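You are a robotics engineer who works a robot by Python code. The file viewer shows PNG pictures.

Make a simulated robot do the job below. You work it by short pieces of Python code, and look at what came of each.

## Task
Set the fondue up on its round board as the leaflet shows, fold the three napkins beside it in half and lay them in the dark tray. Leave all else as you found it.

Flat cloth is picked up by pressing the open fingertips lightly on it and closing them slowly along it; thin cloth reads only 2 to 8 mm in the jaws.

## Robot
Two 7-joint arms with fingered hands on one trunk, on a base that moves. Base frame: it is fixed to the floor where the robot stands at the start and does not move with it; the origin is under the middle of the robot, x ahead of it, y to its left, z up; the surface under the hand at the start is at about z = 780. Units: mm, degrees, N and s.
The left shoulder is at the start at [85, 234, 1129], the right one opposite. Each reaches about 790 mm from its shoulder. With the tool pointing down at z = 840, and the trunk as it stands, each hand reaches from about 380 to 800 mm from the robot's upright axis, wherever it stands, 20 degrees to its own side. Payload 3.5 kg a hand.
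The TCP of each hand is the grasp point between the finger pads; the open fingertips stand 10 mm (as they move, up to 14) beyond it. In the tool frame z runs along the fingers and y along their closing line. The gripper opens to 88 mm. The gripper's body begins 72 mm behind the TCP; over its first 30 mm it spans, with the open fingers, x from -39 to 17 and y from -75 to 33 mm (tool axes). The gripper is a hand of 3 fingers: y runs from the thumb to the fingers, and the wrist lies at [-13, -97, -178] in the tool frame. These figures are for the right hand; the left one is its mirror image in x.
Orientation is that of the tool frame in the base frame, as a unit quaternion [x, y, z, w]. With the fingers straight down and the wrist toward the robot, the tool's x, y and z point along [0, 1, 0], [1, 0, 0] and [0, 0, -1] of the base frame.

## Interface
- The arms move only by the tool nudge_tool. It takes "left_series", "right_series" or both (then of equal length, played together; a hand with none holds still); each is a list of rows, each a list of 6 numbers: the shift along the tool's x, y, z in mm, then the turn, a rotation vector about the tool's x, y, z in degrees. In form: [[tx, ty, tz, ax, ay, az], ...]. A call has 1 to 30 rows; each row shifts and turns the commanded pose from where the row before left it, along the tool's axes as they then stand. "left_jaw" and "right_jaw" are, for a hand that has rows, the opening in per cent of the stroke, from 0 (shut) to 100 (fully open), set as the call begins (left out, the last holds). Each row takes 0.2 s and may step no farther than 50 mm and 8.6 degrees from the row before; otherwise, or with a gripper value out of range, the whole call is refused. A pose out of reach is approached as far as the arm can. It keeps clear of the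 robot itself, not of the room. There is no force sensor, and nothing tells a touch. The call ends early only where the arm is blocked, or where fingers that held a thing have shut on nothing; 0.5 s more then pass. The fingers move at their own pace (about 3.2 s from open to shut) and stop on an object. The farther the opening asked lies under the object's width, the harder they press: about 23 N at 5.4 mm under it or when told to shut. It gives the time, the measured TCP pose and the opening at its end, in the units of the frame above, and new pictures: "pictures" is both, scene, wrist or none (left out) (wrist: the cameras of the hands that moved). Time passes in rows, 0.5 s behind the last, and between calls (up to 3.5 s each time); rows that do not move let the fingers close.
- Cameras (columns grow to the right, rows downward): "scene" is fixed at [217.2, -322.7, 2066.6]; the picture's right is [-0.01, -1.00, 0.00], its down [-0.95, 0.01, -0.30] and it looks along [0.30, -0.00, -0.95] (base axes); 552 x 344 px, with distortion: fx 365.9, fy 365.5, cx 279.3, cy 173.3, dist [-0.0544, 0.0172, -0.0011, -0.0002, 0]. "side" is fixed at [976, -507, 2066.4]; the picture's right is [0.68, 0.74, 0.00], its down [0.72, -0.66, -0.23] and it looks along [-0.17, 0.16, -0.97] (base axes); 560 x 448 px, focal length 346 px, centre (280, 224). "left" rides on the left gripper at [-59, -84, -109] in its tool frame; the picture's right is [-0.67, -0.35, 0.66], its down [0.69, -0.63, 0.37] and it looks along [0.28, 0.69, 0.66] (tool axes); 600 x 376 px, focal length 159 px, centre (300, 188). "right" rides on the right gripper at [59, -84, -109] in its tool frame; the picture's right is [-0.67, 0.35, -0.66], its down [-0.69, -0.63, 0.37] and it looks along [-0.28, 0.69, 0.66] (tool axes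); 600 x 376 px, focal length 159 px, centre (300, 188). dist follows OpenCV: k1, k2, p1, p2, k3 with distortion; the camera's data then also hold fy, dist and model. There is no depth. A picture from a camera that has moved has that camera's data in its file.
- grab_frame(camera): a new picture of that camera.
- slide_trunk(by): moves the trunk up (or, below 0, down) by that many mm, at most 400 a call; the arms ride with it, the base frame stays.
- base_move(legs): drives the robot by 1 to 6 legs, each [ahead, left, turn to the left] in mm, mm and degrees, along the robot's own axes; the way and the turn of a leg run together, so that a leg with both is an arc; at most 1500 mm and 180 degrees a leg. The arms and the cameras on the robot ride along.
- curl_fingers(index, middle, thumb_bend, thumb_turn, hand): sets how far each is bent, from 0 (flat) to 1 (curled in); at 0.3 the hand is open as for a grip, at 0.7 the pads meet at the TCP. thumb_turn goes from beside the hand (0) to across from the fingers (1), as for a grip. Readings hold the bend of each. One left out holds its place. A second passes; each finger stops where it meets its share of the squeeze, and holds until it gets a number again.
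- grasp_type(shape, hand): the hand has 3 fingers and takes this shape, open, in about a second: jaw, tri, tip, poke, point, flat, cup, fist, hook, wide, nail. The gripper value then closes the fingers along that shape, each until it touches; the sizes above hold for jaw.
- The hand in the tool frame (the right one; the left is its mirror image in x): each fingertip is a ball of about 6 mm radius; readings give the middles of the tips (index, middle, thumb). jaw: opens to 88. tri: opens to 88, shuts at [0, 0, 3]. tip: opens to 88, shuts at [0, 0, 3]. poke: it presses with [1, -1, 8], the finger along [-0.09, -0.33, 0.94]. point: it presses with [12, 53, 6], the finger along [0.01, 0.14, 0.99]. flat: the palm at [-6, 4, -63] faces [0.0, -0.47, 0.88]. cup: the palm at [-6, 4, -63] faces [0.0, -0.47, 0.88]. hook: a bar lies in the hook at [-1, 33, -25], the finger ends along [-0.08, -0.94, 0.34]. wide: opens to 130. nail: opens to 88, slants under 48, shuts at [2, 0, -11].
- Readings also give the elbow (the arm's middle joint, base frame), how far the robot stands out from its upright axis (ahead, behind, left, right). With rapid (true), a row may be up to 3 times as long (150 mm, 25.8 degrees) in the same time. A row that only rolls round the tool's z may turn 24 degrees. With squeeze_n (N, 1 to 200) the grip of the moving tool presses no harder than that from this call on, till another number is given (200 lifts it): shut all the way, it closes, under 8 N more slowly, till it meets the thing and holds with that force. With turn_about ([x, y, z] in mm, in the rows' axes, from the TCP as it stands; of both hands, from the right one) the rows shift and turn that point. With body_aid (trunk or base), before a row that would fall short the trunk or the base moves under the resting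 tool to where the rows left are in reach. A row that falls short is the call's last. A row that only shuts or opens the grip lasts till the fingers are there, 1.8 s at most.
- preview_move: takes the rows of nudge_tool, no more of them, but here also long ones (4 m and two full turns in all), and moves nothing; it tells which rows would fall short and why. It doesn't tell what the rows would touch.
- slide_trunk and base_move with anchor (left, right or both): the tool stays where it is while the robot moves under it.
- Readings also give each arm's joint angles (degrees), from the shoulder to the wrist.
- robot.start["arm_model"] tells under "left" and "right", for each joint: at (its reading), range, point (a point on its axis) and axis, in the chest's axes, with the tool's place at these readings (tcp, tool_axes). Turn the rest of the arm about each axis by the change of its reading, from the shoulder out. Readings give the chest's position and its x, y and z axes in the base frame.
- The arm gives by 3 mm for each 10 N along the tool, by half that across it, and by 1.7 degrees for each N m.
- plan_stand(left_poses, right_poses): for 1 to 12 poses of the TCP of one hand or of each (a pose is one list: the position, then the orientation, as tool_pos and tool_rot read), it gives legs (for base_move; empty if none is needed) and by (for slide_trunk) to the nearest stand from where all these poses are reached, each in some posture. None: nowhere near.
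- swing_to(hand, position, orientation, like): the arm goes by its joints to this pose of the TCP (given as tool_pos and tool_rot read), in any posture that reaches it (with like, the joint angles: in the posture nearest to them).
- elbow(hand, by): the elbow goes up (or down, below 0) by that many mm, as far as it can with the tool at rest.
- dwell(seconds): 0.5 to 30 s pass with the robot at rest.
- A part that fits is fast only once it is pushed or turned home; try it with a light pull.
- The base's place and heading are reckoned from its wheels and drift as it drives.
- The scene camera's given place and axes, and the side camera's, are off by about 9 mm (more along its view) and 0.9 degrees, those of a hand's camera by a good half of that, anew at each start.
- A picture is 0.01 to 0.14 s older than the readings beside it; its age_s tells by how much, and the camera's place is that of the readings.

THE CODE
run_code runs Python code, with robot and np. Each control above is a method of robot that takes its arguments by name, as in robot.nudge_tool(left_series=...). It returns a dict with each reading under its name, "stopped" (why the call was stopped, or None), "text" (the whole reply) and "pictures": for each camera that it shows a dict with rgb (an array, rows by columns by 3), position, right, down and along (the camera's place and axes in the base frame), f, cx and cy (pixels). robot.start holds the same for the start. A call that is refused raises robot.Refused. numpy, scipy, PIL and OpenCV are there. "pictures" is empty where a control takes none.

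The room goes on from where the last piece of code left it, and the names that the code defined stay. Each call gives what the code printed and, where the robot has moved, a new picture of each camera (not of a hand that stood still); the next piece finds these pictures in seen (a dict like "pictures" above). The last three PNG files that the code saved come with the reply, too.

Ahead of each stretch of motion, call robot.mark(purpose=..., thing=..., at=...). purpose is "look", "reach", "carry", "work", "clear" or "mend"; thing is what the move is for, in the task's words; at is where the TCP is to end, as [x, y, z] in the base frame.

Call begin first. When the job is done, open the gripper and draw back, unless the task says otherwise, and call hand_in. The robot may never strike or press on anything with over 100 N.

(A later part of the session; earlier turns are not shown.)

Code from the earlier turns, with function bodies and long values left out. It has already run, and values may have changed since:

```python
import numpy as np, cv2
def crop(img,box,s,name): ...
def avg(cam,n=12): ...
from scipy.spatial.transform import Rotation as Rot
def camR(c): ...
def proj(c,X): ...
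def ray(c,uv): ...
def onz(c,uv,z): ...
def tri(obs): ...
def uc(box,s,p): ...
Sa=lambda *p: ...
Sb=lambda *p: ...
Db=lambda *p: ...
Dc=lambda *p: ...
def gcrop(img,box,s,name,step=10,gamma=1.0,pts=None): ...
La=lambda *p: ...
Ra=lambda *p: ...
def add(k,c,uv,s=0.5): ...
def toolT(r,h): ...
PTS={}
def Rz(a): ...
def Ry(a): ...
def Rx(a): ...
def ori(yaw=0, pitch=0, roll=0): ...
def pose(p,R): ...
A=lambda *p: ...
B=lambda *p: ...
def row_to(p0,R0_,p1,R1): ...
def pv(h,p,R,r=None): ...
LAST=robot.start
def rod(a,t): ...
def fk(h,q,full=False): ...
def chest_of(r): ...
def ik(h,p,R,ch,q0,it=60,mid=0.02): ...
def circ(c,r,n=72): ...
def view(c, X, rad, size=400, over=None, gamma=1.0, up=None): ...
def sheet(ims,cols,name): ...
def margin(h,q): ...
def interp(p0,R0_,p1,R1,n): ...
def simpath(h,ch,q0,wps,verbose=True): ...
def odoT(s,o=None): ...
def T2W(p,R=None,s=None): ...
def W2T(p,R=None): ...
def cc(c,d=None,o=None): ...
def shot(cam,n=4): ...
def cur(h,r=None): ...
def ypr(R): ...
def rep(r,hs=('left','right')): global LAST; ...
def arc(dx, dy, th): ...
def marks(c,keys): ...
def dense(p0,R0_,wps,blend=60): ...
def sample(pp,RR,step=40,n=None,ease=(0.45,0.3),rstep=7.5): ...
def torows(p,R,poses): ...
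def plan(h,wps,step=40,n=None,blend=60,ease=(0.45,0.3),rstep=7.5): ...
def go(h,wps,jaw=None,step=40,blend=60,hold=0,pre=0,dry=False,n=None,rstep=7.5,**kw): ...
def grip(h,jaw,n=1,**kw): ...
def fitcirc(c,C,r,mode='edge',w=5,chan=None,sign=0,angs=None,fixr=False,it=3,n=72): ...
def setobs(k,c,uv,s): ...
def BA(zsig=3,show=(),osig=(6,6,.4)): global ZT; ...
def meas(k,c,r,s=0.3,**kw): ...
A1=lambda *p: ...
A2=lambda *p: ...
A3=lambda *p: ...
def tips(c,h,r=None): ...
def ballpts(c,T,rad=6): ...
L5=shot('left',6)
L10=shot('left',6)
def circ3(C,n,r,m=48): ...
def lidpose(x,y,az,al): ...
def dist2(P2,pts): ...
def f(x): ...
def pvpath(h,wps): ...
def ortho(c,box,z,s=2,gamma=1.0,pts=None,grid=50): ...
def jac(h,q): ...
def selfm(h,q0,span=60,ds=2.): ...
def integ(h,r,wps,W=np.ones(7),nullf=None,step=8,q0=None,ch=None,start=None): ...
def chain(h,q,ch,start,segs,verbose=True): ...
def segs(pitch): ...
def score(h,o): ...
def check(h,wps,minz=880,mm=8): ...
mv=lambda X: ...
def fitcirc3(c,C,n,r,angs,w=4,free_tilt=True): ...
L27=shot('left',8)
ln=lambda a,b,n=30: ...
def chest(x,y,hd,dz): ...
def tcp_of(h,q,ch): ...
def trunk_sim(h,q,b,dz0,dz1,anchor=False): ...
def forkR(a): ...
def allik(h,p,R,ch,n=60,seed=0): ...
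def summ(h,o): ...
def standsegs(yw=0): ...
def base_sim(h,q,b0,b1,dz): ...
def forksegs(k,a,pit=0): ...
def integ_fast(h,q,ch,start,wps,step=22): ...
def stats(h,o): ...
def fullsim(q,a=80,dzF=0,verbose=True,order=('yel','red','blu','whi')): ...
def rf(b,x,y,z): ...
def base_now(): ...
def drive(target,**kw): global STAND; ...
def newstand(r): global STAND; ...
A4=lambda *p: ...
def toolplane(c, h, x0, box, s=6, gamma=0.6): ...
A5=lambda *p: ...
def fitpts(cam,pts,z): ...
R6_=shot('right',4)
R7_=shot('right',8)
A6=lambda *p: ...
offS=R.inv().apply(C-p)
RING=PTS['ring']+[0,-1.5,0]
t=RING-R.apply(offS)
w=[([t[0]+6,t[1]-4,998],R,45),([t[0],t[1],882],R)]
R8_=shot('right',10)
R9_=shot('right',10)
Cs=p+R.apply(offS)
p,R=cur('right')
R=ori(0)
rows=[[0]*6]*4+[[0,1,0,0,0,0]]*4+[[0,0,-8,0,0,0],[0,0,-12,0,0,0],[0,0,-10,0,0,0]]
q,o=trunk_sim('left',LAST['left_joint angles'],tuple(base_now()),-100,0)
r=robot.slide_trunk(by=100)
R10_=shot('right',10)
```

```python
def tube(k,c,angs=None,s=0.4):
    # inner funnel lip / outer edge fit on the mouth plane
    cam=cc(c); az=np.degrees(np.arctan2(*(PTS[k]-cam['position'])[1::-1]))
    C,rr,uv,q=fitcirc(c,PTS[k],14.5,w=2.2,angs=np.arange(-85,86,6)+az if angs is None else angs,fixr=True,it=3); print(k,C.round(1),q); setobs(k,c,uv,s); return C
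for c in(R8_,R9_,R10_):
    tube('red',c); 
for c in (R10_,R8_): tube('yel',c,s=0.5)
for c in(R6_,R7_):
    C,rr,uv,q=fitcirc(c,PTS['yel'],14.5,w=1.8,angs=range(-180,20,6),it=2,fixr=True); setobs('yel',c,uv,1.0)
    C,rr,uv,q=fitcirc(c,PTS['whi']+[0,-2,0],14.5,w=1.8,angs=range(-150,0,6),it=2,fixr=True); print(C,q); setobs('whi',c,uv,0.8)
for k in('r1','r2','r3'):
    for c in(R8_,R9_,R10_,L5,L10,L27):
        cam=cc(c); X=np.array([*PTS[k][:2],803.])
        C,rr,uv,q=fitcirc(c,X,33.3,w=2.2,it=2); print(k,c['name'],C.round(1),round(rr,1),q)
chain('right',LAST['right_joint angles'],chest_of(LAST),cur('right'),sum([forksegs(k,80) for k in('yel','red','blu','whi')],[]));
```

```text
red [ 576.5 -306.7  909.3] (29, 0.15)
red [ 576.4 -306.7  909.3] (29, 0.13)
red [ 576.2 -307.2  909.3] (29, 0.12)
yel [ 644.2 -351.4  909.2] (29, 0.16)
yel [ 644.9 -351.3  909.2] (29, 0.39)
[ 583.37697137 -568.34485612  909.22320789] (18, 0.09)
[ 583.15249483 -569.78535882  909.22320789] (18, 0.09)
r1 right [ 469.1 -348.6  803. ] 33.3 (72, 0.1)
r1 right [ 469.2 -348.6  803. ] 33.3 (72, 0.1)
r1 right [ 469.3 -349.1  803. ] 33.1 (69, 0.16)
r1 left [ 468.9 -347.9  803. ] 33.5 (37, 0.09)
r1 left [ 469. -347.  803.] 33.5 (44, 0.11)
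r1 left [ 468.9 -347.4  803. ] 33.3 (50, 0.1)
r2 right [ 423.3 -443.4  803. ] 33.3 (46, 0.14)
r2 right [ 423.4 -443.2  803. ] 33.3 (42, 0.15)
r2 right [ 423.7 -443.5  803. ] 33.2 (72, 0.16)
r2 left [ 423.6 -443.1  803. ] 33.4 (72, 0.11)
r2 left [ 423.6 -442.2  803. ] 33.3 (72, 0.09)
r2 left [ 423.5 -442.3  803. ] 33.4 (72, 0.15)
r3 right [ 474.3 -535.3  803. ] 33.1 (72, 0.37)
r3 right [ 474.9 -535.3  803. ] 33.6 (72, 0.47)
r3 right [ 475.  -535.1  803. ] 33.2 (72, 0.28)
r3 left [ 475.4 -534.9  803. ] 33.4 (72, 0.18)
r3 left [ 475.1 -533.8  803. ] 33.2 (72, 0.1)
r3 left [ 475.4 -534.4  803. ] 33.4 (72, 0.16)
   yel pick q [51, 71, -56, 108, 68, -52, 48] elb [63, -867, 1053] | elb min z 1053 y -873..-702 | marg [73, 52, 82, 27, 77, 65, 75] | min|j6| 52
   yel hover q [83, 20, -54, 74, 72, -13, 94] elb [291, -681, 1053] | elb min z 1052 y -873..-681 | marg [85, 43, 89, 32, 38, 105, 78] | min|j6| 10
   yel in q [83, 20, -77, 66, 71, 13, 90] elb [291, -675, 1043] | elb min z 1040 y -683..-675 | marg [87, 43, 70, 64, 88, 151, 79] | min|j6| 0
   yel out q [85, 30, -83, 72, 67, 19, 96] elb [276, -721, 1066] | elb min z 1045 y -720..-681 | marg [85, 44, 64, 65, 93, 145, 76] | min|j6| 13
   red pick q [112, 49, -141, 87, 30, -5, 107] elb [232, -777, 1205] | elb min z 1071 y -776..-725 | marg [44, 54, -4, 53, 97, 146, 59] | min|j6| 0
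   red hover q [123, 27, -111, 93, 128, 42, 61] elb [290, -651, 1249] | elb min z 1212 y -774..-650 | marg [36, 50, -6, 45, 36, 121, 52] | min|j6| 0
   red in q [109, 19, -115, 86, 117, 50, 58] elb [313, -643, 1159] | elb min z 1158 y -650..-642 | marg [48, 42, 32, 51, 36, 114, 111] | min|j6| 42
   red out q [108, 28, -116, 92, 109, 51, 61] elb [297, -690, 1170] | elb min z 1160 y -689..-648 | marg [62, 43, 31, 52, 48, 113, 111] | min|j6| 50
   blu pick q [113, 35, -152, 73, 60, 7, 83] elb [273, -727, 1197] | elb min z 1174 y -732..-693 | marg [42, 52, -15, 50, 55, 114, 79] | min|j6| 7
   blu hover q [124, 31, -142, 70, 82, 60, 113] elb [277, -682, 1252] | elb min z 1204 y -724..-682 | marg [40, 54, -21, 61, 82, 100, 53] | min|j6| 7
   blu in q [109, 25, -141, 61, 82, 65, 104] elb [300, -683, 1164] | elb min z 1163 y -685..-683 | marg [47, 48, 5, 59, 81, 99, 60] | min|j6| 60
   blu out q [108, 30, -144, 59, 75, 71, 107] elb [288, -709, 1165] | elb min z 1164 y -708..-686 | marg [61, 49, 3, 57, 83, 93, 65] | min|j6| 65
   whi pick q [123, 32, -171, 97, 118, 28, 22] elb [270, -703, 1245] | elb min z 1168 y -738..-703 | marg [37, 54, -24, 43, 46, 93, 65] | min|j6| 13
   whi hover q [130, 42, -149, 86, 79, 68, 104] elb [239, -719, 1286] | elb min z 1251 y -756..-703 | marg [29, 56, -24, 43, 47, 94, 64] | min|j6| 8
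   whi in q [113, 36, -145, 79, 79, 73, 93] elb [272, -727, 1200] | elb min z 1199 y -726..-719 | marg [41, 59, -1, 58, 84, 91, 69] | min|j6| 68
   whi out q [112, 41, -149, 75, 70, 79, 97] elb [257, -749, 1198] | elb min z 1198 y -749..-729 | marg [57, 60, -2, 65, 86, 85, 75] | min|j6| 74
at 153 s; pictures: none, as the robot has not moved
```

```python
ch=chest_of(LAST); M=selfm('right',LAST['right_joint angles'],40,3.)
for k in (0,-10,-20,-26):
    ez=(ch[1]@fk('right',M[k],True)[2][3]+ch[0])[2]
    for a in (40,60,80,100):
        q=M[k]; s=cur('right'); allo=[]
        for nm,w in sum([forksegs(kk,a) for kk in('yel','red','blu','whi')],[]):
            o=integ_fast('right',q,ch,s,w,15); q=o[-1][0]; s=(np.array(w[-1][0],float),w[-1][1]); allo+=o
        print(k,round(ez),a,summ('right',allo))
```

```text
0 1136 40 q [57, 57, -62, 116, -14, -52, 199] elb [127, -837, 1016] | elb min z 894 y -873..-580 | marg [41, 20, -6, 26, 74, 65, -27] | min|j6| 0
0 1136 60 q [57, 58, -56, 101, 118, 10, 37] elb [121, -842, 1023] | elb min z 904 y -873..-603 | marg [43, 24, 6, 27, 7, 65, 40] | min|j6| 0
0 1136 80 q [64, 52, -57, 76, 185, -35, -5] elb [165, -821, 1029] | elb min z 1017 y -873..-646 | marg [36, 42, -21, 27, -21, 65, 52] | min|j6| 0
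0 1136 100 q [100, 12, -26, -42, 182, -135, 18] elb [317, -628, 1142] | elb min z 964 y -873..-478 | marg [49, 3, 59, -96, -27, 22, 75] | min|j6| 24
-10 1062 40 q [126, 33, -153, 115, 128, 97, 49] elb [269, -692, 1259] | elb min z 863 y -862..-521 | marg [23, 7, -28, 27, 6, 47, -11] | min|j6| 0
-10 1062 60 q [121, 41, -153, 100, 102, 80, 71] elb [251, -738, 1241] | elb min z 880 y -856..-563 | marg [24, 15, -31, 28, 41, 47, 24] | min|j6| 3
-10 1062 80 q [53, 41, -32, 75, 147, -43, 22] elb [160, -793, 968] | elb min z 912 y -864..-602 | marg [87, 23, 74, 28, 17, 47, 69] | min|j6| 18
-10 1062 100 q [-21, 41, -175, -144, 104, -289, -183] elb [-227, -687, 940] | elb min z 846 y -878..-395 | marg [22, 4, -54, -167, -70, -148, -11] | min|j6| 45
-20 999 40 q [47, 51, -48, 116, -10, -46, 183] elb [112, -820, 970] | elb min z 852 y -861..-457 | marg [45, -7, 7, 28, 69, 30, -11] | min|j6| 5
-20 999 60 q [93, 63, -107, 101, 100, 43, 62] elb [173, -834, 1150] | elb min z 853 y -841..-500 | marg [35, 1, -2, 29, 38, 30, 52] | min|j6| 0
-20 999 80 q [47, 20, 0, 75, 115, -68, 43] elb [178, -715, 908] | elb min z 869 y -818..-535 | marg [93, 8, 115, 29, 49, 30, 83] | min|j6| 40
-20 999 100 q [50, 17, 9, 72, 131, -101, 54] elb [192, -709, 915] | elb min z 861 y -808..-538 | marg [82, 9, 115, 9, 33, 30, 83] | min|j6| 66
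-26 973 40 q [44, 48, -44, 116, -8, -45, 177] elb [107, -812, 954] | elb min z 849 y -863..-427 | marg [63, -14, 34, 28, 73, 22, -5] | min|j6| 17
-26 973 60 q [47, 51, -41, 100, 37, -6, 118] elb [111, -823, 975] | elb min z 845 y -865..-469 | marg [84, -5, 69, 29, 51, 22, 45] | min|j6| 5
-26 973 80 q [49, 9, 14, 75, 106, -81, 48] elb [196, -672, 899] | elb min z 853 y -776..-486 | marg [93, -1, 124, 29, 58, 22, 89] | min|j6| 51
-26 973 100 q [5378, 9595, 6499, -15548, -3206, 8336, 3977] elb [203, -390, 1233] | elb min z 842 y -871..-259 | marg [-5818, -9448, -6961, -16928, -10166, -13285, -4944] | min|j6| 52
at 153 s; pictures: none, as the robot has not moved
```

```python
for k in('r1','r2','r3'):
    for c in(R8_,R9_,R10_,L5,L10,L27):
        C,rr,uv,q=fitcirc(c,[*PTS[k][:2],803.],33.3,w=2.2,it=2)
        if q[1]<0.3: setobs(k,c,uv,0.5)
BA(zsig=0.5,show=['red','yel','blu','whi','r1','r2','r3','fy','fy2','fr','fr2','fb','fb2','fw','fw2'],osig=(10,10,.7))
robot.mark(purpose='reach',thing='yellow fork',at=[420,-757,804])
r=robot.elbow(hand='right',by=-95); rep(r,('right',))
def forkline(k):
    a,b=PTS[k],PTS[k+'2']; d=(a-b)/np.linalg.norm(a-b); return a,d
a,d=forkline('fy'); g=a-58*d; yaw=np.degrees(np.arctan2(d[1],d[0]))-90; print(g,yaw)
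w=[([440,-700,930],ori(yaw),70),([g[0],g[1],842],ori(yaw))]
if check('right',w,minz=860): go('right',w,jaw=30,step=40)
R11_=shot('right',10)
fl=lambda k:[forkline(k)[0]-s*forkline(k)[1] for s in np.arange(0,260,10)]
gcrop(R11_['rgb'],(130,90,420,376),4.4,'a.png',20,0.7,proj(cc(R11_),np.vstack([fl(k) for k in('fy','fw','fr','fb')])))
```

```text
fix left [-0.1  0.5]
  fix left [0.2 0.1]
  fix left [-0. -1.]
  fix right [0.3 1.2]
  fix right [0.2 0.5]
  fix right [ 0.5 -1.2]
{'scene': [-5.06, -5.04, -5.28, 0.41, -0.03, 0.19], 'side': [-3.57, 0.27, -6.05, 0.35, 0.55, 0.49], 'left': [5.87, 1.36, -2.53, -0.59, 0.22, 0.1], 'right': [3.76, -1.11, 2.01, -0.52, -0.23, -0.05]} ZT 780.0 {1: [-1.93, -2.7, 0.19], 2: [-0.87, -2.71, 0.58], 3: [-2.64, -3.53, 0.7]}
red [ 575.6 -305.7  909.8]
yel [ 642.9 -350.1  909.8]
blu [ 648.1 -519.5  909.7]
whi [ 583.8 -567.8  909.8]
r1 [ 469.  -347.3  802.7]
r2 [ 423.5 -442.5  802.7]
r3 [ 475.4 -534.2  802.8]
fy [ 417.  -698.9  800.7]
fy2 [ 419.8 -795.9  802.1]
fr [ 508.7 -695.   800.7]
fr2 [ 511.7 -790.7  802.1]
fb [ 555.3 -694.1  800.7]
fb2 [ 557.6 -788.5  802.1]
fw [ 462.8 -696.9  800.7]
fw2 [ 466.4 -793.4  802.1]
t 154.0 stopped: None
right [ 532.4 -434.5  992.1] ypr [ 0.2 -0.1 -0.4] gap 43.2 q [80.8, 14.5, -43.0, 95.0, 80.1, -123.7, 94.6] elbow [294.0, -662.0, 1039.0]
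[ 418.67766817 -756.82004296  801.5633268 ] 1.6745461895581144
model: q [31, 46, -12, 110, 74, -91, 37] elb [52, -806, 926] | elb min z 926 y -814..-664 | marg [90, 39, 104, 28, 80, 40, 79] | min|j6| 91
t 157.3 stopped: None
right [ 419.  -756.4  841.2] ypr [ 1.8  0.2 -0.1] gap 31.0 q [30.0, 46.1, -11.7, 111.2, 73.5, -91.4, 38.3] elbow [49.0, -809.0, 923.0]
at 157 s; pictures: scene, right, side, a.png
```

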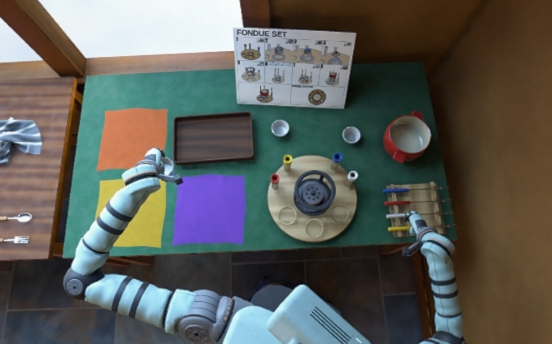

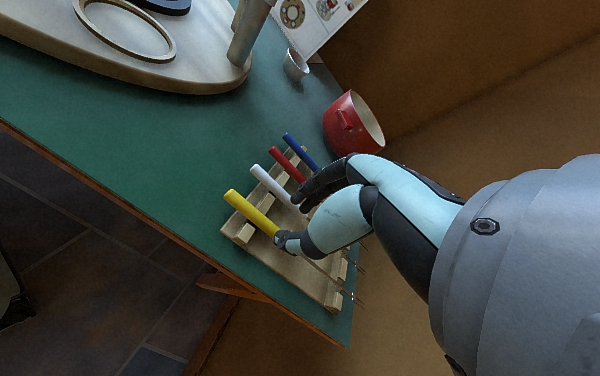

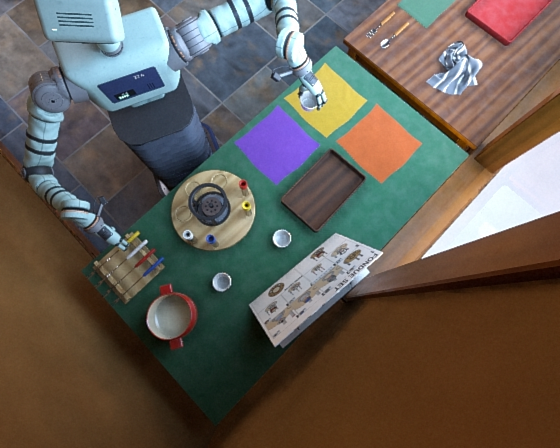

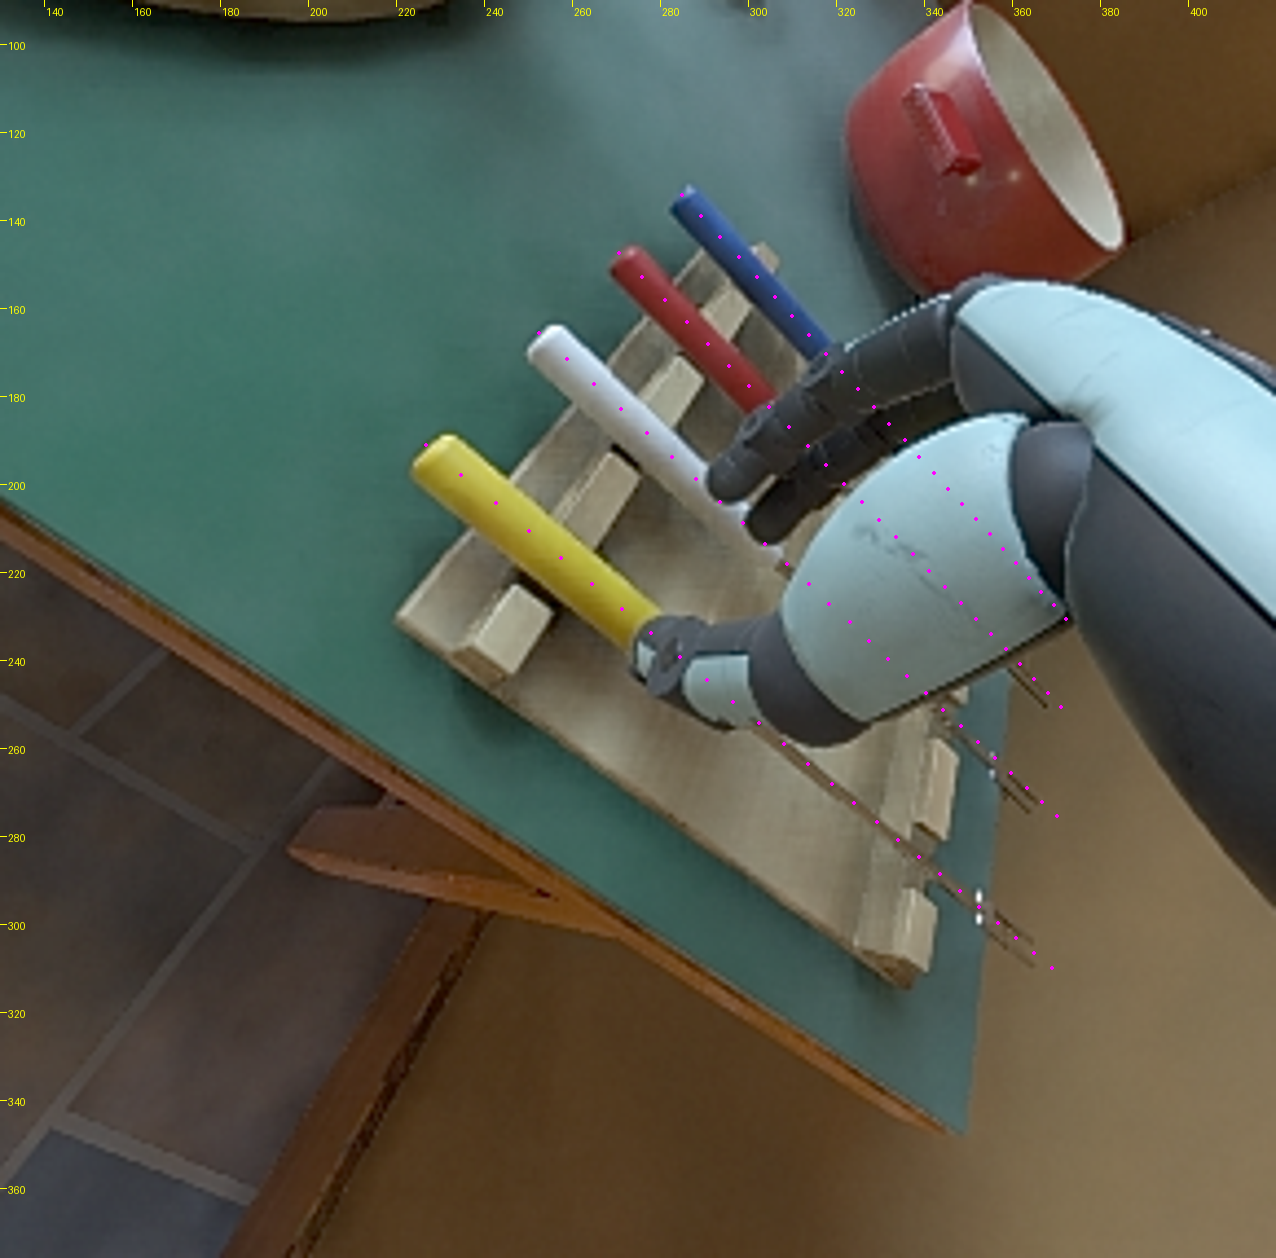

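```python
def pick_fork(k,sq=10,dx=0,dz=0):
    a,d=forkline(k); g=a-61*d; yaw=np.degrees(np.arctan2(d[1],d[0]))-90; R=ori(yaw)
    t=np.array([g[0]+dx,g[1],803.9+dz])
    go('right',[(t+[0,0,14],R,6),(t,R)],step=18)
    grip('right',0,squeeze_n=sq)
pick_fork('fy')
R12_=shot('right',10)
gcrop(R12_['rgb'],(220,140,420,320),6,'a.png',10,0.7,proj(cc(R12_),np.vstack([fl('fy'),ballpts(R12_,tips(R12_,'right'),5)])))
```

```text
t 158.4 stopped: None
right [ 419.1 -759.7  803.8] ypr [1.5 0.1 0.2] gap 31.0 q [27.1, 43.7, -12.7, 107.6, 68.7, -85.5, 33.1] elbow [41.0, -798.0, 909.0]
t 160.2 stopped: None
right [ 418.7 -759.7  804.3] ypr [1.5 0.  0.2] gap 7.5 q [27.1, 43.7, -12.7, 107.7, 68.8, -85.6, 33.2] elbow [39.9, -798.0, 909.0]
[[5.3, 7.8, 3.3], [-8.4, 7.8, 3.2], [1.1, -12.5, 2.0]]
at 160 s; pictures: scene, right, side, a.png
```

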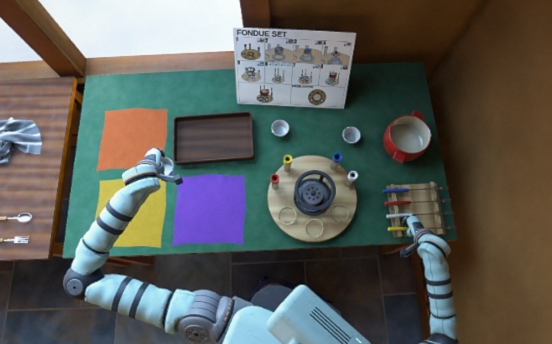

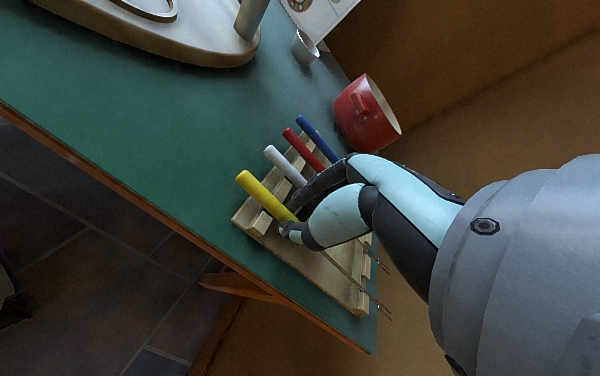

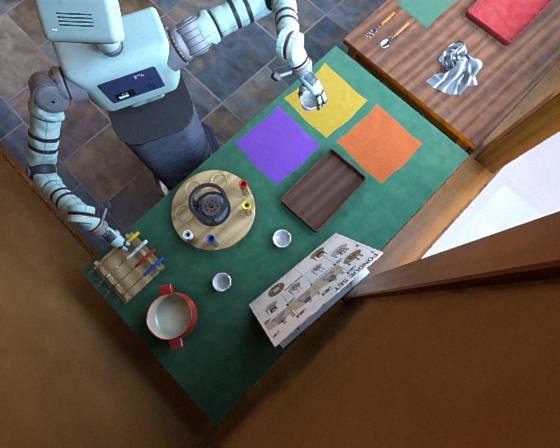

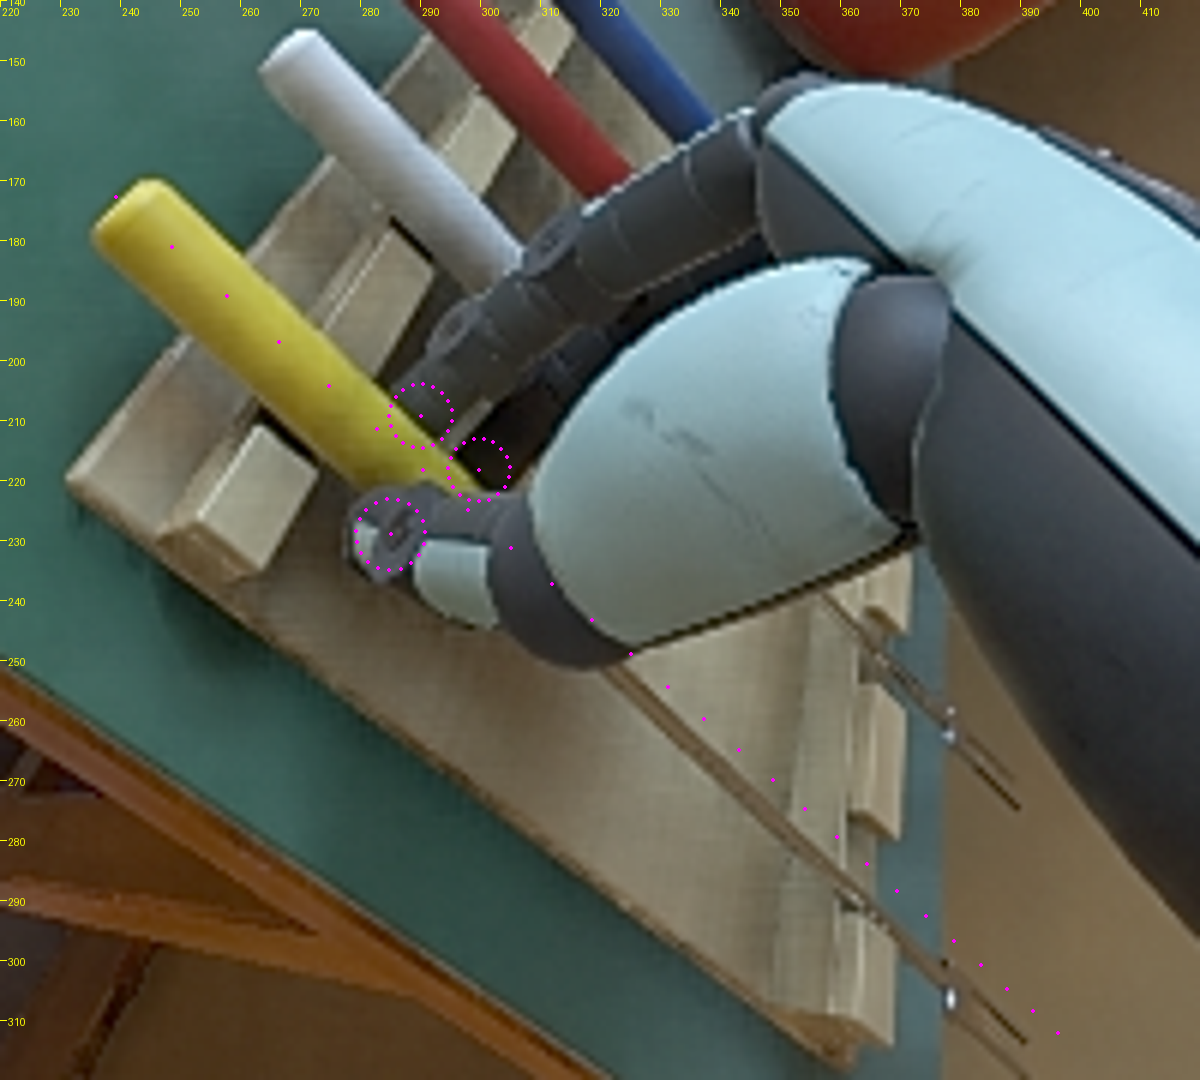

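```python
tipW=onz(cc(R11_),[364.6,306.7],803); print(tipW,np.linalg.norm(tipW-PTS['fy']))
p,R=cur('right')
robot.mark(purpose='carry',thing='yellow fork',at=[643,-350,985])
go('right',[(p+[0,0,28],R)],step=16); print(LAST['right_fingertips'])
R13_=shot('right',10)
def inhand(c,h,pts):
    p,R=T2W(*toolT(c['rd'],h),s=c['stand']); return p+R.apply(pts)
axis=np.array([[s,-2.3,3] for s in np.arange(61,-181,-10)])
sheet([gcrop(c['rgb'],(225,160,415,330),4,None,10,0.7,proj(cc(c),inhand(c,'right',axis))) for c in (R12_,R13_)],2,'a.png')
```

```text
[ 424.13063932 -939.49786918  803.        ] 240.7638916414886
t 161.3 stopped: None
right [ 418.9 -759.9  831.4] ypr [1.5 0.  0.3] gap 7.5 q [29.1, 45.3, -11.3, 109.9, 72.6, -90.2, 36.6] elbow [46.0, -806.0, 919.0]
[[5.3, 7.8, 3.3], [-8.4, 7.8, 3.2], [1.1, -12.5, 2.0]]
at 161 s; pictures: scene, right, side, a.png
```

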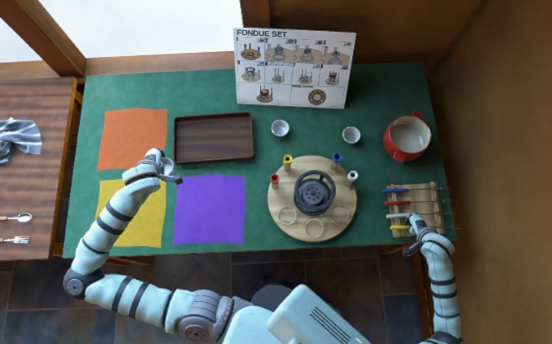

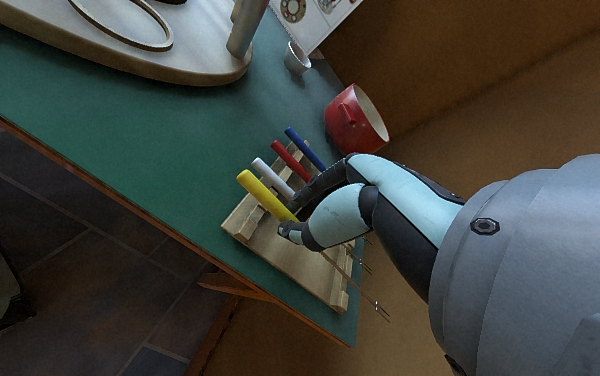

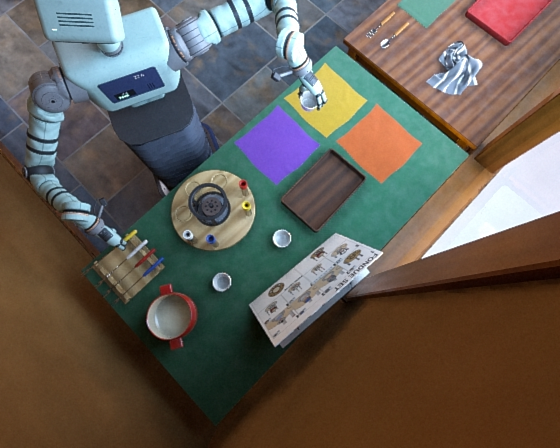

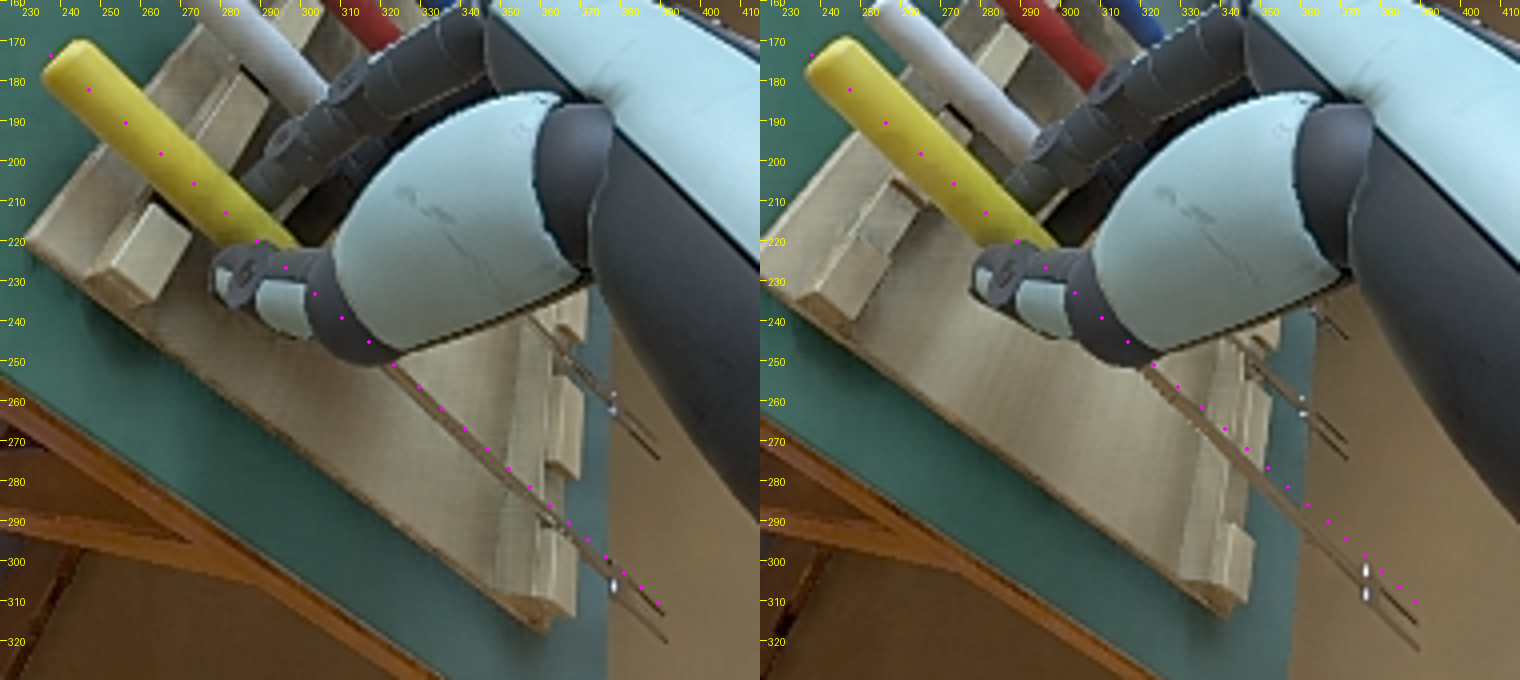

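```python
def fork_tip(c,uv,L=179.7):
    r=c['rd']; T=np.array(r['right_fingertips']); G=np.array([0,(T[0,1]+T[1,1])/4+T[2,1]/2,2.6])
    p,R=T2W(*toolT(r,'right'),s=c['stand']); cam=cc(c); o=R.inv().apply(cam['position']-p); d=R.inv().apply(ray(cam,uv))
    b=d@(o-G); s=-b+np.sqrt(b*b-((o-G)@(o-G)-L*L)); return o+s*d,G
def upright(tip,G,a):
    R=forkR(a); v=R.apply(G-tip); v/=np.linalg.norm(v); ax=np.cross(v,[0,0,1.]); return Rot.from_rotvec(ax/np.linalg.norm(ax)*np.arcsin(np.linalg.norm(ax)))*R
def slerp(A,B,t): return A*Rot.from_rotvec((A.inv()*B).as_rotvec()*t)
def hover_path(k,tip,G,a,gap=14):
    p,R=cur('right'); Ri=upright(tip,G,a); T=PTS[k]; e=T+[0,0,gap]-Ri.apply(tip)
    m1=np.array([p[0]+0.15*(e[0]-p[0]),p[1]+15,960]); m2=np.array([p[0]+0.6*(e[0]-p[0]),min(-650,e[1]-70),e[2]+22])
    w=[(m1,slerp(R,Ri,0.2),80),(m2,slerp(R,Ri,0.75),70),(e+[0,0,14],Ri,12),(e,Ri)]
    pp,RR=dense(p,R,w); tp=pp+RR.apply(tip)
    near=np.linalg.norm(tp[:,:2]-[538,-438],axis=1)<175; print('tip min z over board',tp[near,2].min().round(),'overall',tp[:,2].min().round(),'min y',tp[:,1].min().round())
    return w,Ri
tip,G=fork_tip(R13_,[389.6,319.2]); print(tip,G)
w,Ri=hover_path('yel',tip,G,80)
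print(summ('right',integ('right',LAST,w+[(w[-1][0]-[0,0,122],Ri)])))
if check('right',w,minz=860): go('right',w,step=40)
R14_=shot('right',12); print(LAST['right_fingertips'])
def forkview(c,k,name):
    X=inhand(c,'right',np.array([G+(tip-G)*s for s in np.linspace(0.5,1,6)]))
    uv=proj(cc(c),X[-1])[0].astype(int)
    gcrop(c['rgb'],(uv[0]-50,uv[1]-45,uv[0]+40,min(376,uv[1]+45)),11,name,10,0.7,proj(cc(c),np.vstack([X,circ(PTS[k],14.5,24),PTS[k][None]])))
forkview(R14_,'yel','a.png')
```

```text
[-179.48879684  -11.05911345    2.7146751 ] [ 0.   -2.35  2.6 ]
tip min z over board 924.0 overall 828.0 min y -940.0
q [56, -7, -17, 64, 88, -37, 35] elb [238, -574, 919] | elb min z 919 y -828..-574 | marg [96, 16, 129, 35, 51, 67, 100] | min|j6| 36
model: q [66, -3, -16, 73, 72, -43, 66] elb [270, -590, 961] | elb min z 923 y -828..-590 | marg [96, 20, 131, 35, 51, 67, 100] | min|j6| 43
t 166.2 stopped: None
right [ 645.5 -353.7 1102.6] ypr [-9.9  2.5 89.6] gap 7.8 q [73.8, 11.6, -37.6, 72.9, 76.6, -24.8, 75.6] elbow [281.0, -655.0, 1002.0]
[[4.9, 7.6, 4.0], [-8.8, 6.8, 3.4], [-0.3, -13.6, 1.8]]
at 166 s; pictures: scene, right, side, a.png
```

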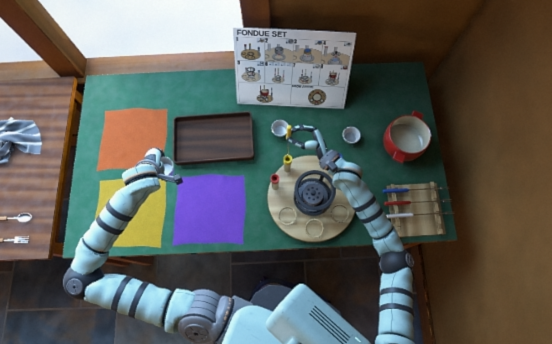

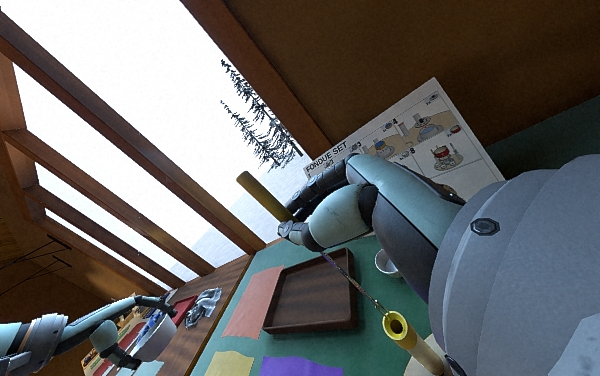

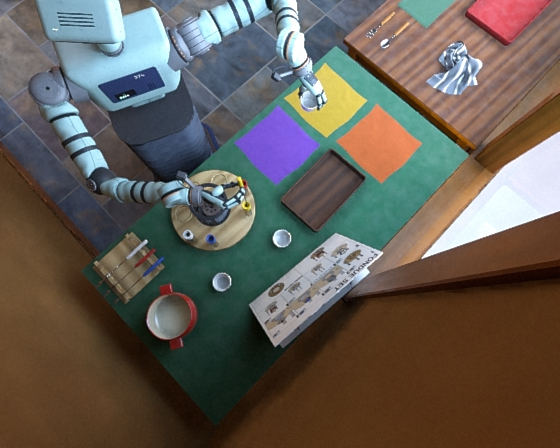

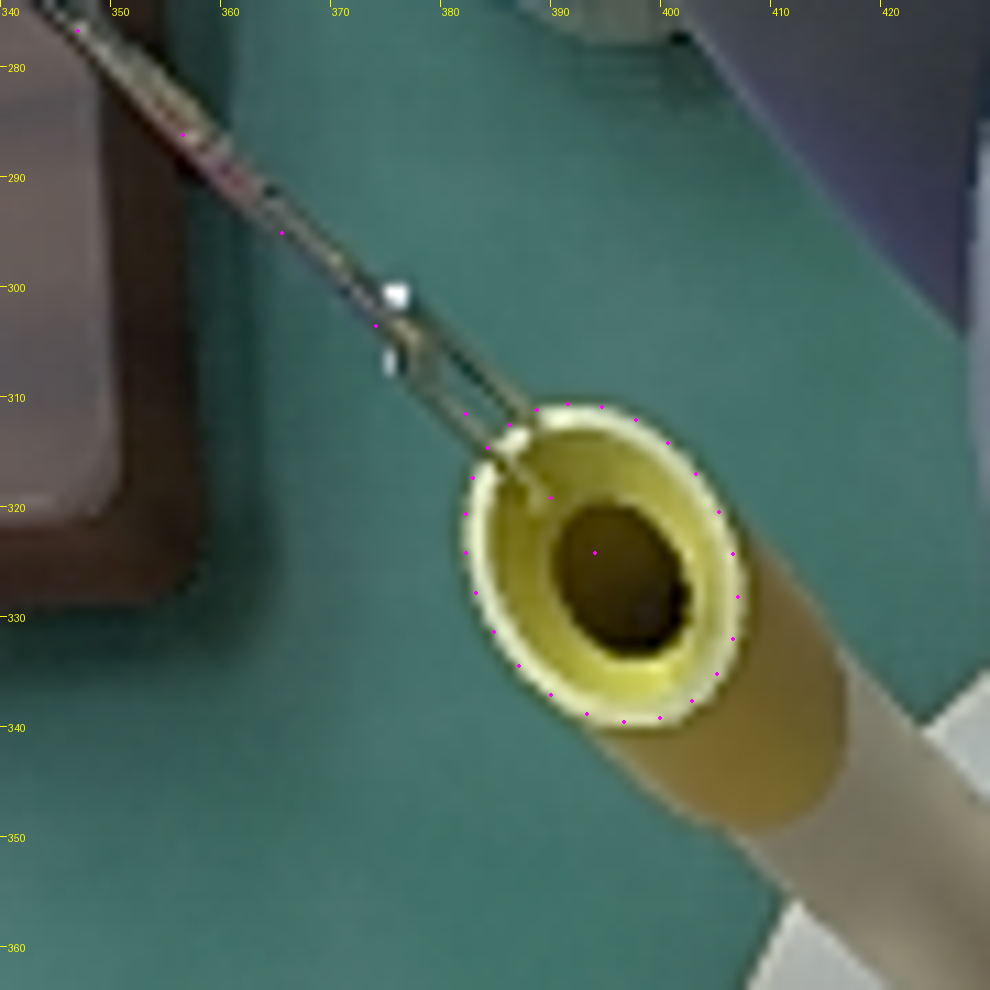

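```python
tip,G=fork_tip(R14_,[389.3,317])
print(tip,G,PTS['yel'],cur('right'))
```

```text
[-179.60825264   -8.83424989    3.70490292] [ 0.  -3.2  2.6] [ 642.86239289 -350.08135361  909.84092661] (array([ 645.51679918, -353.65464056, 1102.6       ]), Rotation.from_matrix(array([[-0.0419665 ,  0.98415152,  0.17229221],
                            [ 0.01441203, -0.1718299 ,  0.98502121],
                            [ 0.99901507,  0.04382098, -0.00697252]])))
at 166 s; pictures: none, as the robot has not moved
```

```python
p,R=cur('right'); tw=p+R.apply(tip); gw=p+R.apply(G); print(tw.round(1),gw.round(1),PTS['yel'].round(1))
Ri=upright(tip,G,80); print(np.degrees((R.inv()*Ri).magnitude()))
T=PTS['yel']; e0=T+[0,0,4]-Ri.apply(tip); e1=np.array([T[0],T[1],805])-Ri.apply(tip)
print(e0,e1)
w=[(e0,Ri,3),(e1,Ri)]
print(check('right',w)); go('right',w,step=25,dry=True)
```

```text
[ 645.  -351.1  922.8] [ 642.8 -350.5 1102.4] [ 642.9 -350.1  909.8]
0.7218928323454095
[ 645.5605583  -353.19685896 1093.65724463] [ 645.5605583  -353.19685896  984.81631801]
model: q [62, 4, -34, 63, 101, -23, 35] elb [254, -620, 943] | elb min z 942 y -652..-620 | marg [96, 27, 107, 61, 63, 140, 99] | min|j6| 20
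True
7 rows; every row is in reach
right fingertips at the last pose, as now bent (base frame): [[655.0, -355.0, 990.0], [656.0, -355.0, 976.0], [636.0, -352.0, 985.0]]
at 166 s; pictures: scene, side
```

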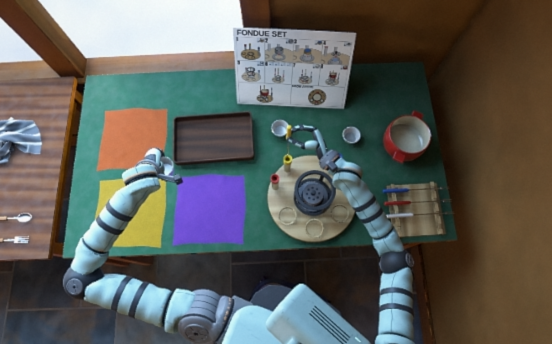

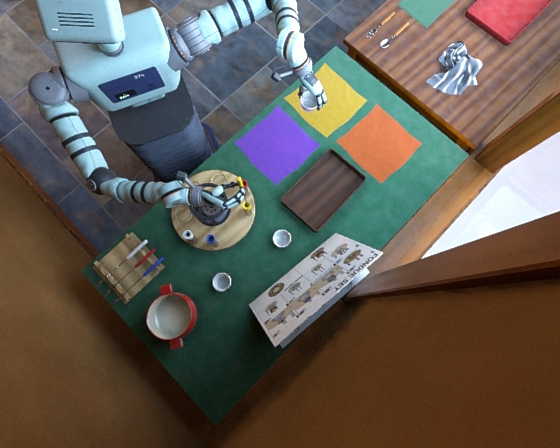

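```python
robot.mark(purpose='carry',thing='yellow fork',at=e1.round().tolist())
go('right',w,step=22)
R15_=shot('right'); S15_=shot('side')
print(LAST['right_fingertips'])
gcrop(R15_['rgb'],(250,120,470,376),4,'a.png',20,0.7)
view(S15_,PTS['yel']+[0,0,30],130,600)[0].save('b.png')
```

```text
t 167.9 stopped: None
right [ 645.2 -352.5  985.1] ypr [-9.8  1.9 90. ] gap 7.8 q [63.1, 5.6, -37.4, 63.9, 103.1, -20.1, 34.1] elbow [255.0, -630.0, 945.0]
[[4.9, 7.6, 4.0], [-8.8, 6.8, 3.4], [-0.3, -13.6, 1.8]]
at 168 s; pictures: scene, right, side, a.png, b.png
```

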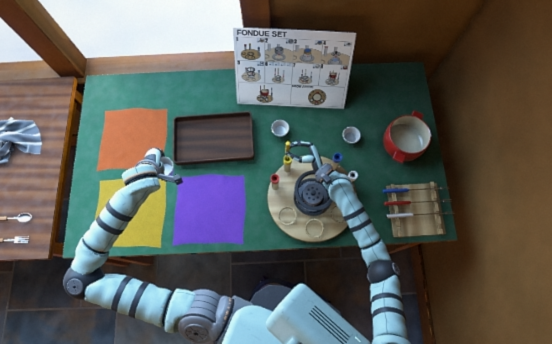

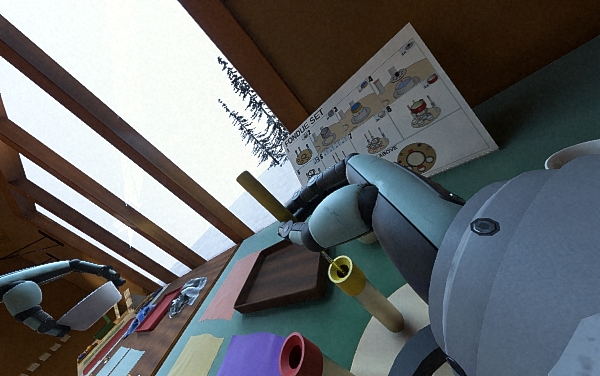

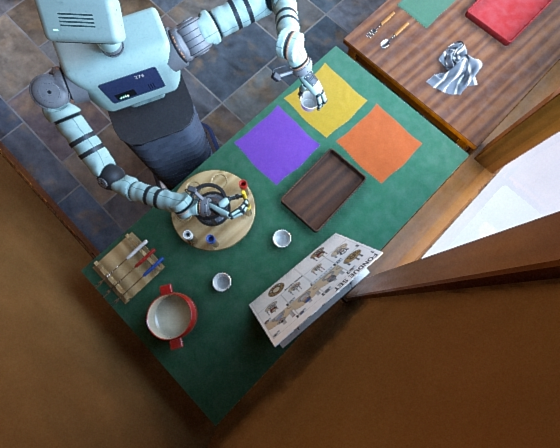

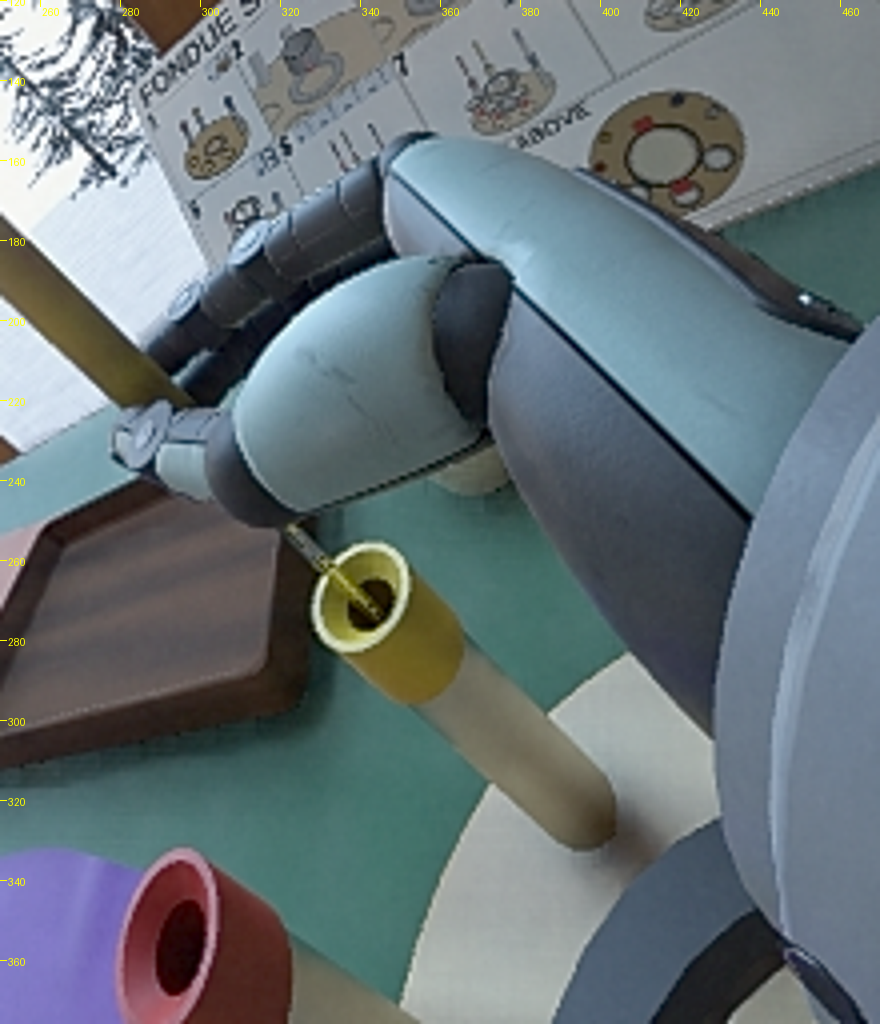

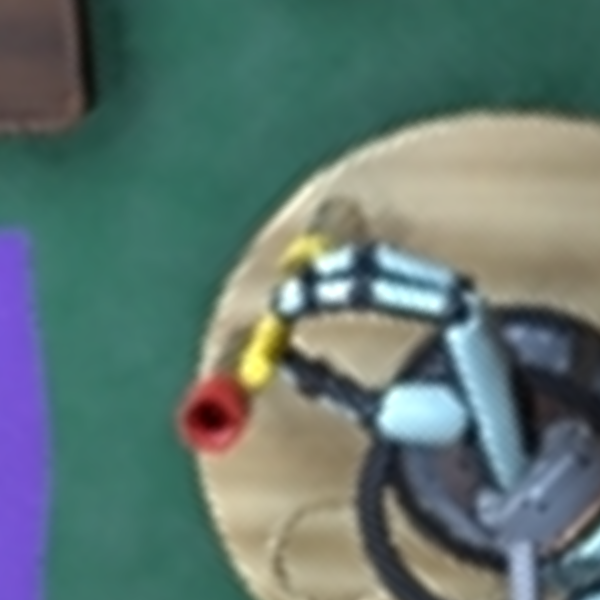

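```python
def pregrasp(k):
    a,d=forkline(k); g=a-61*d; yaw=np.degrees(np.arctan2(d[1],d[0]))-90; return np.array([g[0],g[1],842.]),ori(yaw)
def back_path(k,mid=None):
    p,R=cur('right'); g,Rg=pregrasp(k)
    w0=p-R.apply([0,0,55])+[0,0,8]
    m=np.array([0.35*w0[0]+0.65*g[0],-690,1005]) if mid is None else np.array(mid,float)
    return [(w0,R,25),(m,slerp(R,Rg,0.7),90),(g+[0,0,40],Rg,35),(g,Rg)]
w=back_path('fr'); print([x[0].round() for x in w]); print(check('right',w))
o=integ('right',LAST,w)
def sim_fork(q,k,tk,a):
    g,Rg=pregrasp(k); t0=np.array([-179.6,-3.2,2.6]); G0=np.array([0,-3.2,2.6]); Ri=forkR(a); e=PTS[tk]+[0,0,14]-Ri.apply(t0); p=g-[0,0,10]
    m1=np.array([p[0]+0.15*(e[0]-p[0]),p[1]+15,960]); m2=np.array([p[0]+0.6*(e[0]-p[0]),min(-650,e[1]-70),e[2]+22])
    segs=[('pick',[(g-[0,0,38],Rg)]),('lift',[(p,Rg)]),('hover',[(m1,slerp(Rg,Ri,0.2),80),(m2,slerp(Rg,Ri,0.75),70),(e+[0,0,14],Ri,12),(e,Ri)]),('in',[(e-[0,0,119],Ri)])]
    segs=[(n,[(W2T(x[0],x[1])[0],W2T(x[0],x[1])[1])+tuple(x[2:]) for x in ww]) for n,ww in segs] if False else segs
    return chain('right',q,chest_of(LAST),(g,Rg),segs)
try:
    for a in (70,80,90): print(a); q,s_,_=sim_fork(o[-1][0],'fr','red',a)
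except Exception as e:
    import traceback; traceback.print_exc()
```

```text
[array([ 636., -407.,  993.]), array([ 554., -690., 1005.]), array([ 511., -756.,  882.]), array([ 511., -756.,  842.])]
model: q [62, 59, -54, 90, 79, -61, 39] elb [136, -843, 1045] | elb min z 942 y -846..-630 | marg [97, 29, 93, 52, 55, 97, 121] | min|j6| 22
True
70
   pick q [59, 56, -55, 87, 74, -57, 37] elb [136, -836, 1025] | elb min z 1025 y -841..-835 | marg [108, 79, 92, 55, 86, 104, 133] | min|j6| 56
   lift q [62, 58, -54, 89, 78, -60, 39] elb [136, -841, 1039] | elb min z 1028 y -841..-837 | marg [108, 80, 92, 55, 86, 104, 133] | min|j6| 57
   hover q [65, 8, -40, 97, 26, -44, 131] elb [261, -636, 956] | elb min z 955 y -852..-636 | marg [97, 31, 93, 39, 45, 100, 40] | min|j6| 30
   in q [52, 6, -46, 90, 12, -26, 126] elb [216, -627, 900] | elb min z 900 y -636..-626 | marg [106, 29, 101, 47, 139, 121, 41] | min|j6| 26
80
   pick q [59, 56, -55, 87, 74, -57, 37] elb [136, -836, 1025] | elb min z 1025 y -841..-835 | marg [108, 79, 92, 55, 86, 104, 133] | min|j6| 56
   lift q [62, 58, -54, 89, 78, -60, 39] elb [136, -841, 1039] | elb min z 1028 y -841..-837 | marg [108, 80, 92, 55, 86, 104, 133] | min|j6| 57
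   hover q [71, 14, -44, 92, 44, -31, 117] elb [271, -664, 986] | elb min z 985 y -850..-664 | marg [91, 37, 93, 46, 34, 97, 54] | min|j6| 23
   in q [60, 12, -51, 84, 37, -14, 108] elb [239, -658, 935] | elb min z 935 y -664..-658 | marg [100, 35, 96, 52, 120, 134, 55] | min|j6| 13
90
   pick q [59, 56, -55, 87, 74, -57, 37] elb [136, -836, 1025] | elb min z 1025 y -841..-835 | marg [108, 79, 92, 55, 86, 104, 133] | min|j6| 56
   lift q [62, 58, -54, 89, 78, -60, 39] elb [136, -841, 1039] | elb min z 1028 y -841..-837 | marg [108, 80, 92, 55, 86, 104, 133] | min|j6| 57
   hover q [86, 25, -63, 85, 78, -7, 93] elb [288, -699, 1069] | elb min z 1043 y -848..-698 | marg [82, 48, 82, 54, 23, 92, 78] | min|j6| 6
   in q [85, 22, -83, 77, 70, 17, 91] elb [289, -687, 1050] | elb min z 1050 y -699..-686 | marg [84, 45, 64, 60, 85, 147, 80] | min|j6| 0
at 168 s; pictures: none, as the robot has not moved
```

```python
p,R=cur('right')
robot.mark(purpose='clear',thing='yellow fork',at=w[0][0].round().tolist())
grip('right',38)
robot.mark(purpose='reach',thing='red fork',at=w[-1][0].round().tolist())
go('right',w,step=42)
R16_=shot('right'); S16_=shot('side'); C16_=shot('scene')
c=cc(R16_)
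pts=np.vstack([np.linspace(PTS[k],PTS[k+'2'],9) for k in ('fr','fb','fw')])
gcrop(R16_['rgb'],(160,100,460,376),3.4,'a.png',20,0.7,proj(c,pts))
view(S16_,PTS['yel']+[0,0,30],150,600)[0].save('b.png')
```

```text
t 169.5 stopped: None
right [ 645.3 -352.6  985.5] ypr [-9.9  1.8 90. ] gap 37.4 q [63.2, 5.7, -37.5, 63.9, 102.9, -20.0, 34.4] elbow [255.0, -630.0, 945.0]
[[5.1, 25.1, 3.0], [-9.2, 24.5, 4.0], [0.3, -26.0, 3.1]]
t 173.7 stopped: None
right [ 510.4 -755.6  842. ] ypr [ 1.4  0.2 -0.1] gap 37.7 q [62.5, 59.9, -55.2, 92.0, 76.7, -60.6, 42.7] elbow [132.0, -848.0, 1047.0]
at 174 s; pictures: scene, right, side, a.png, b.png
```

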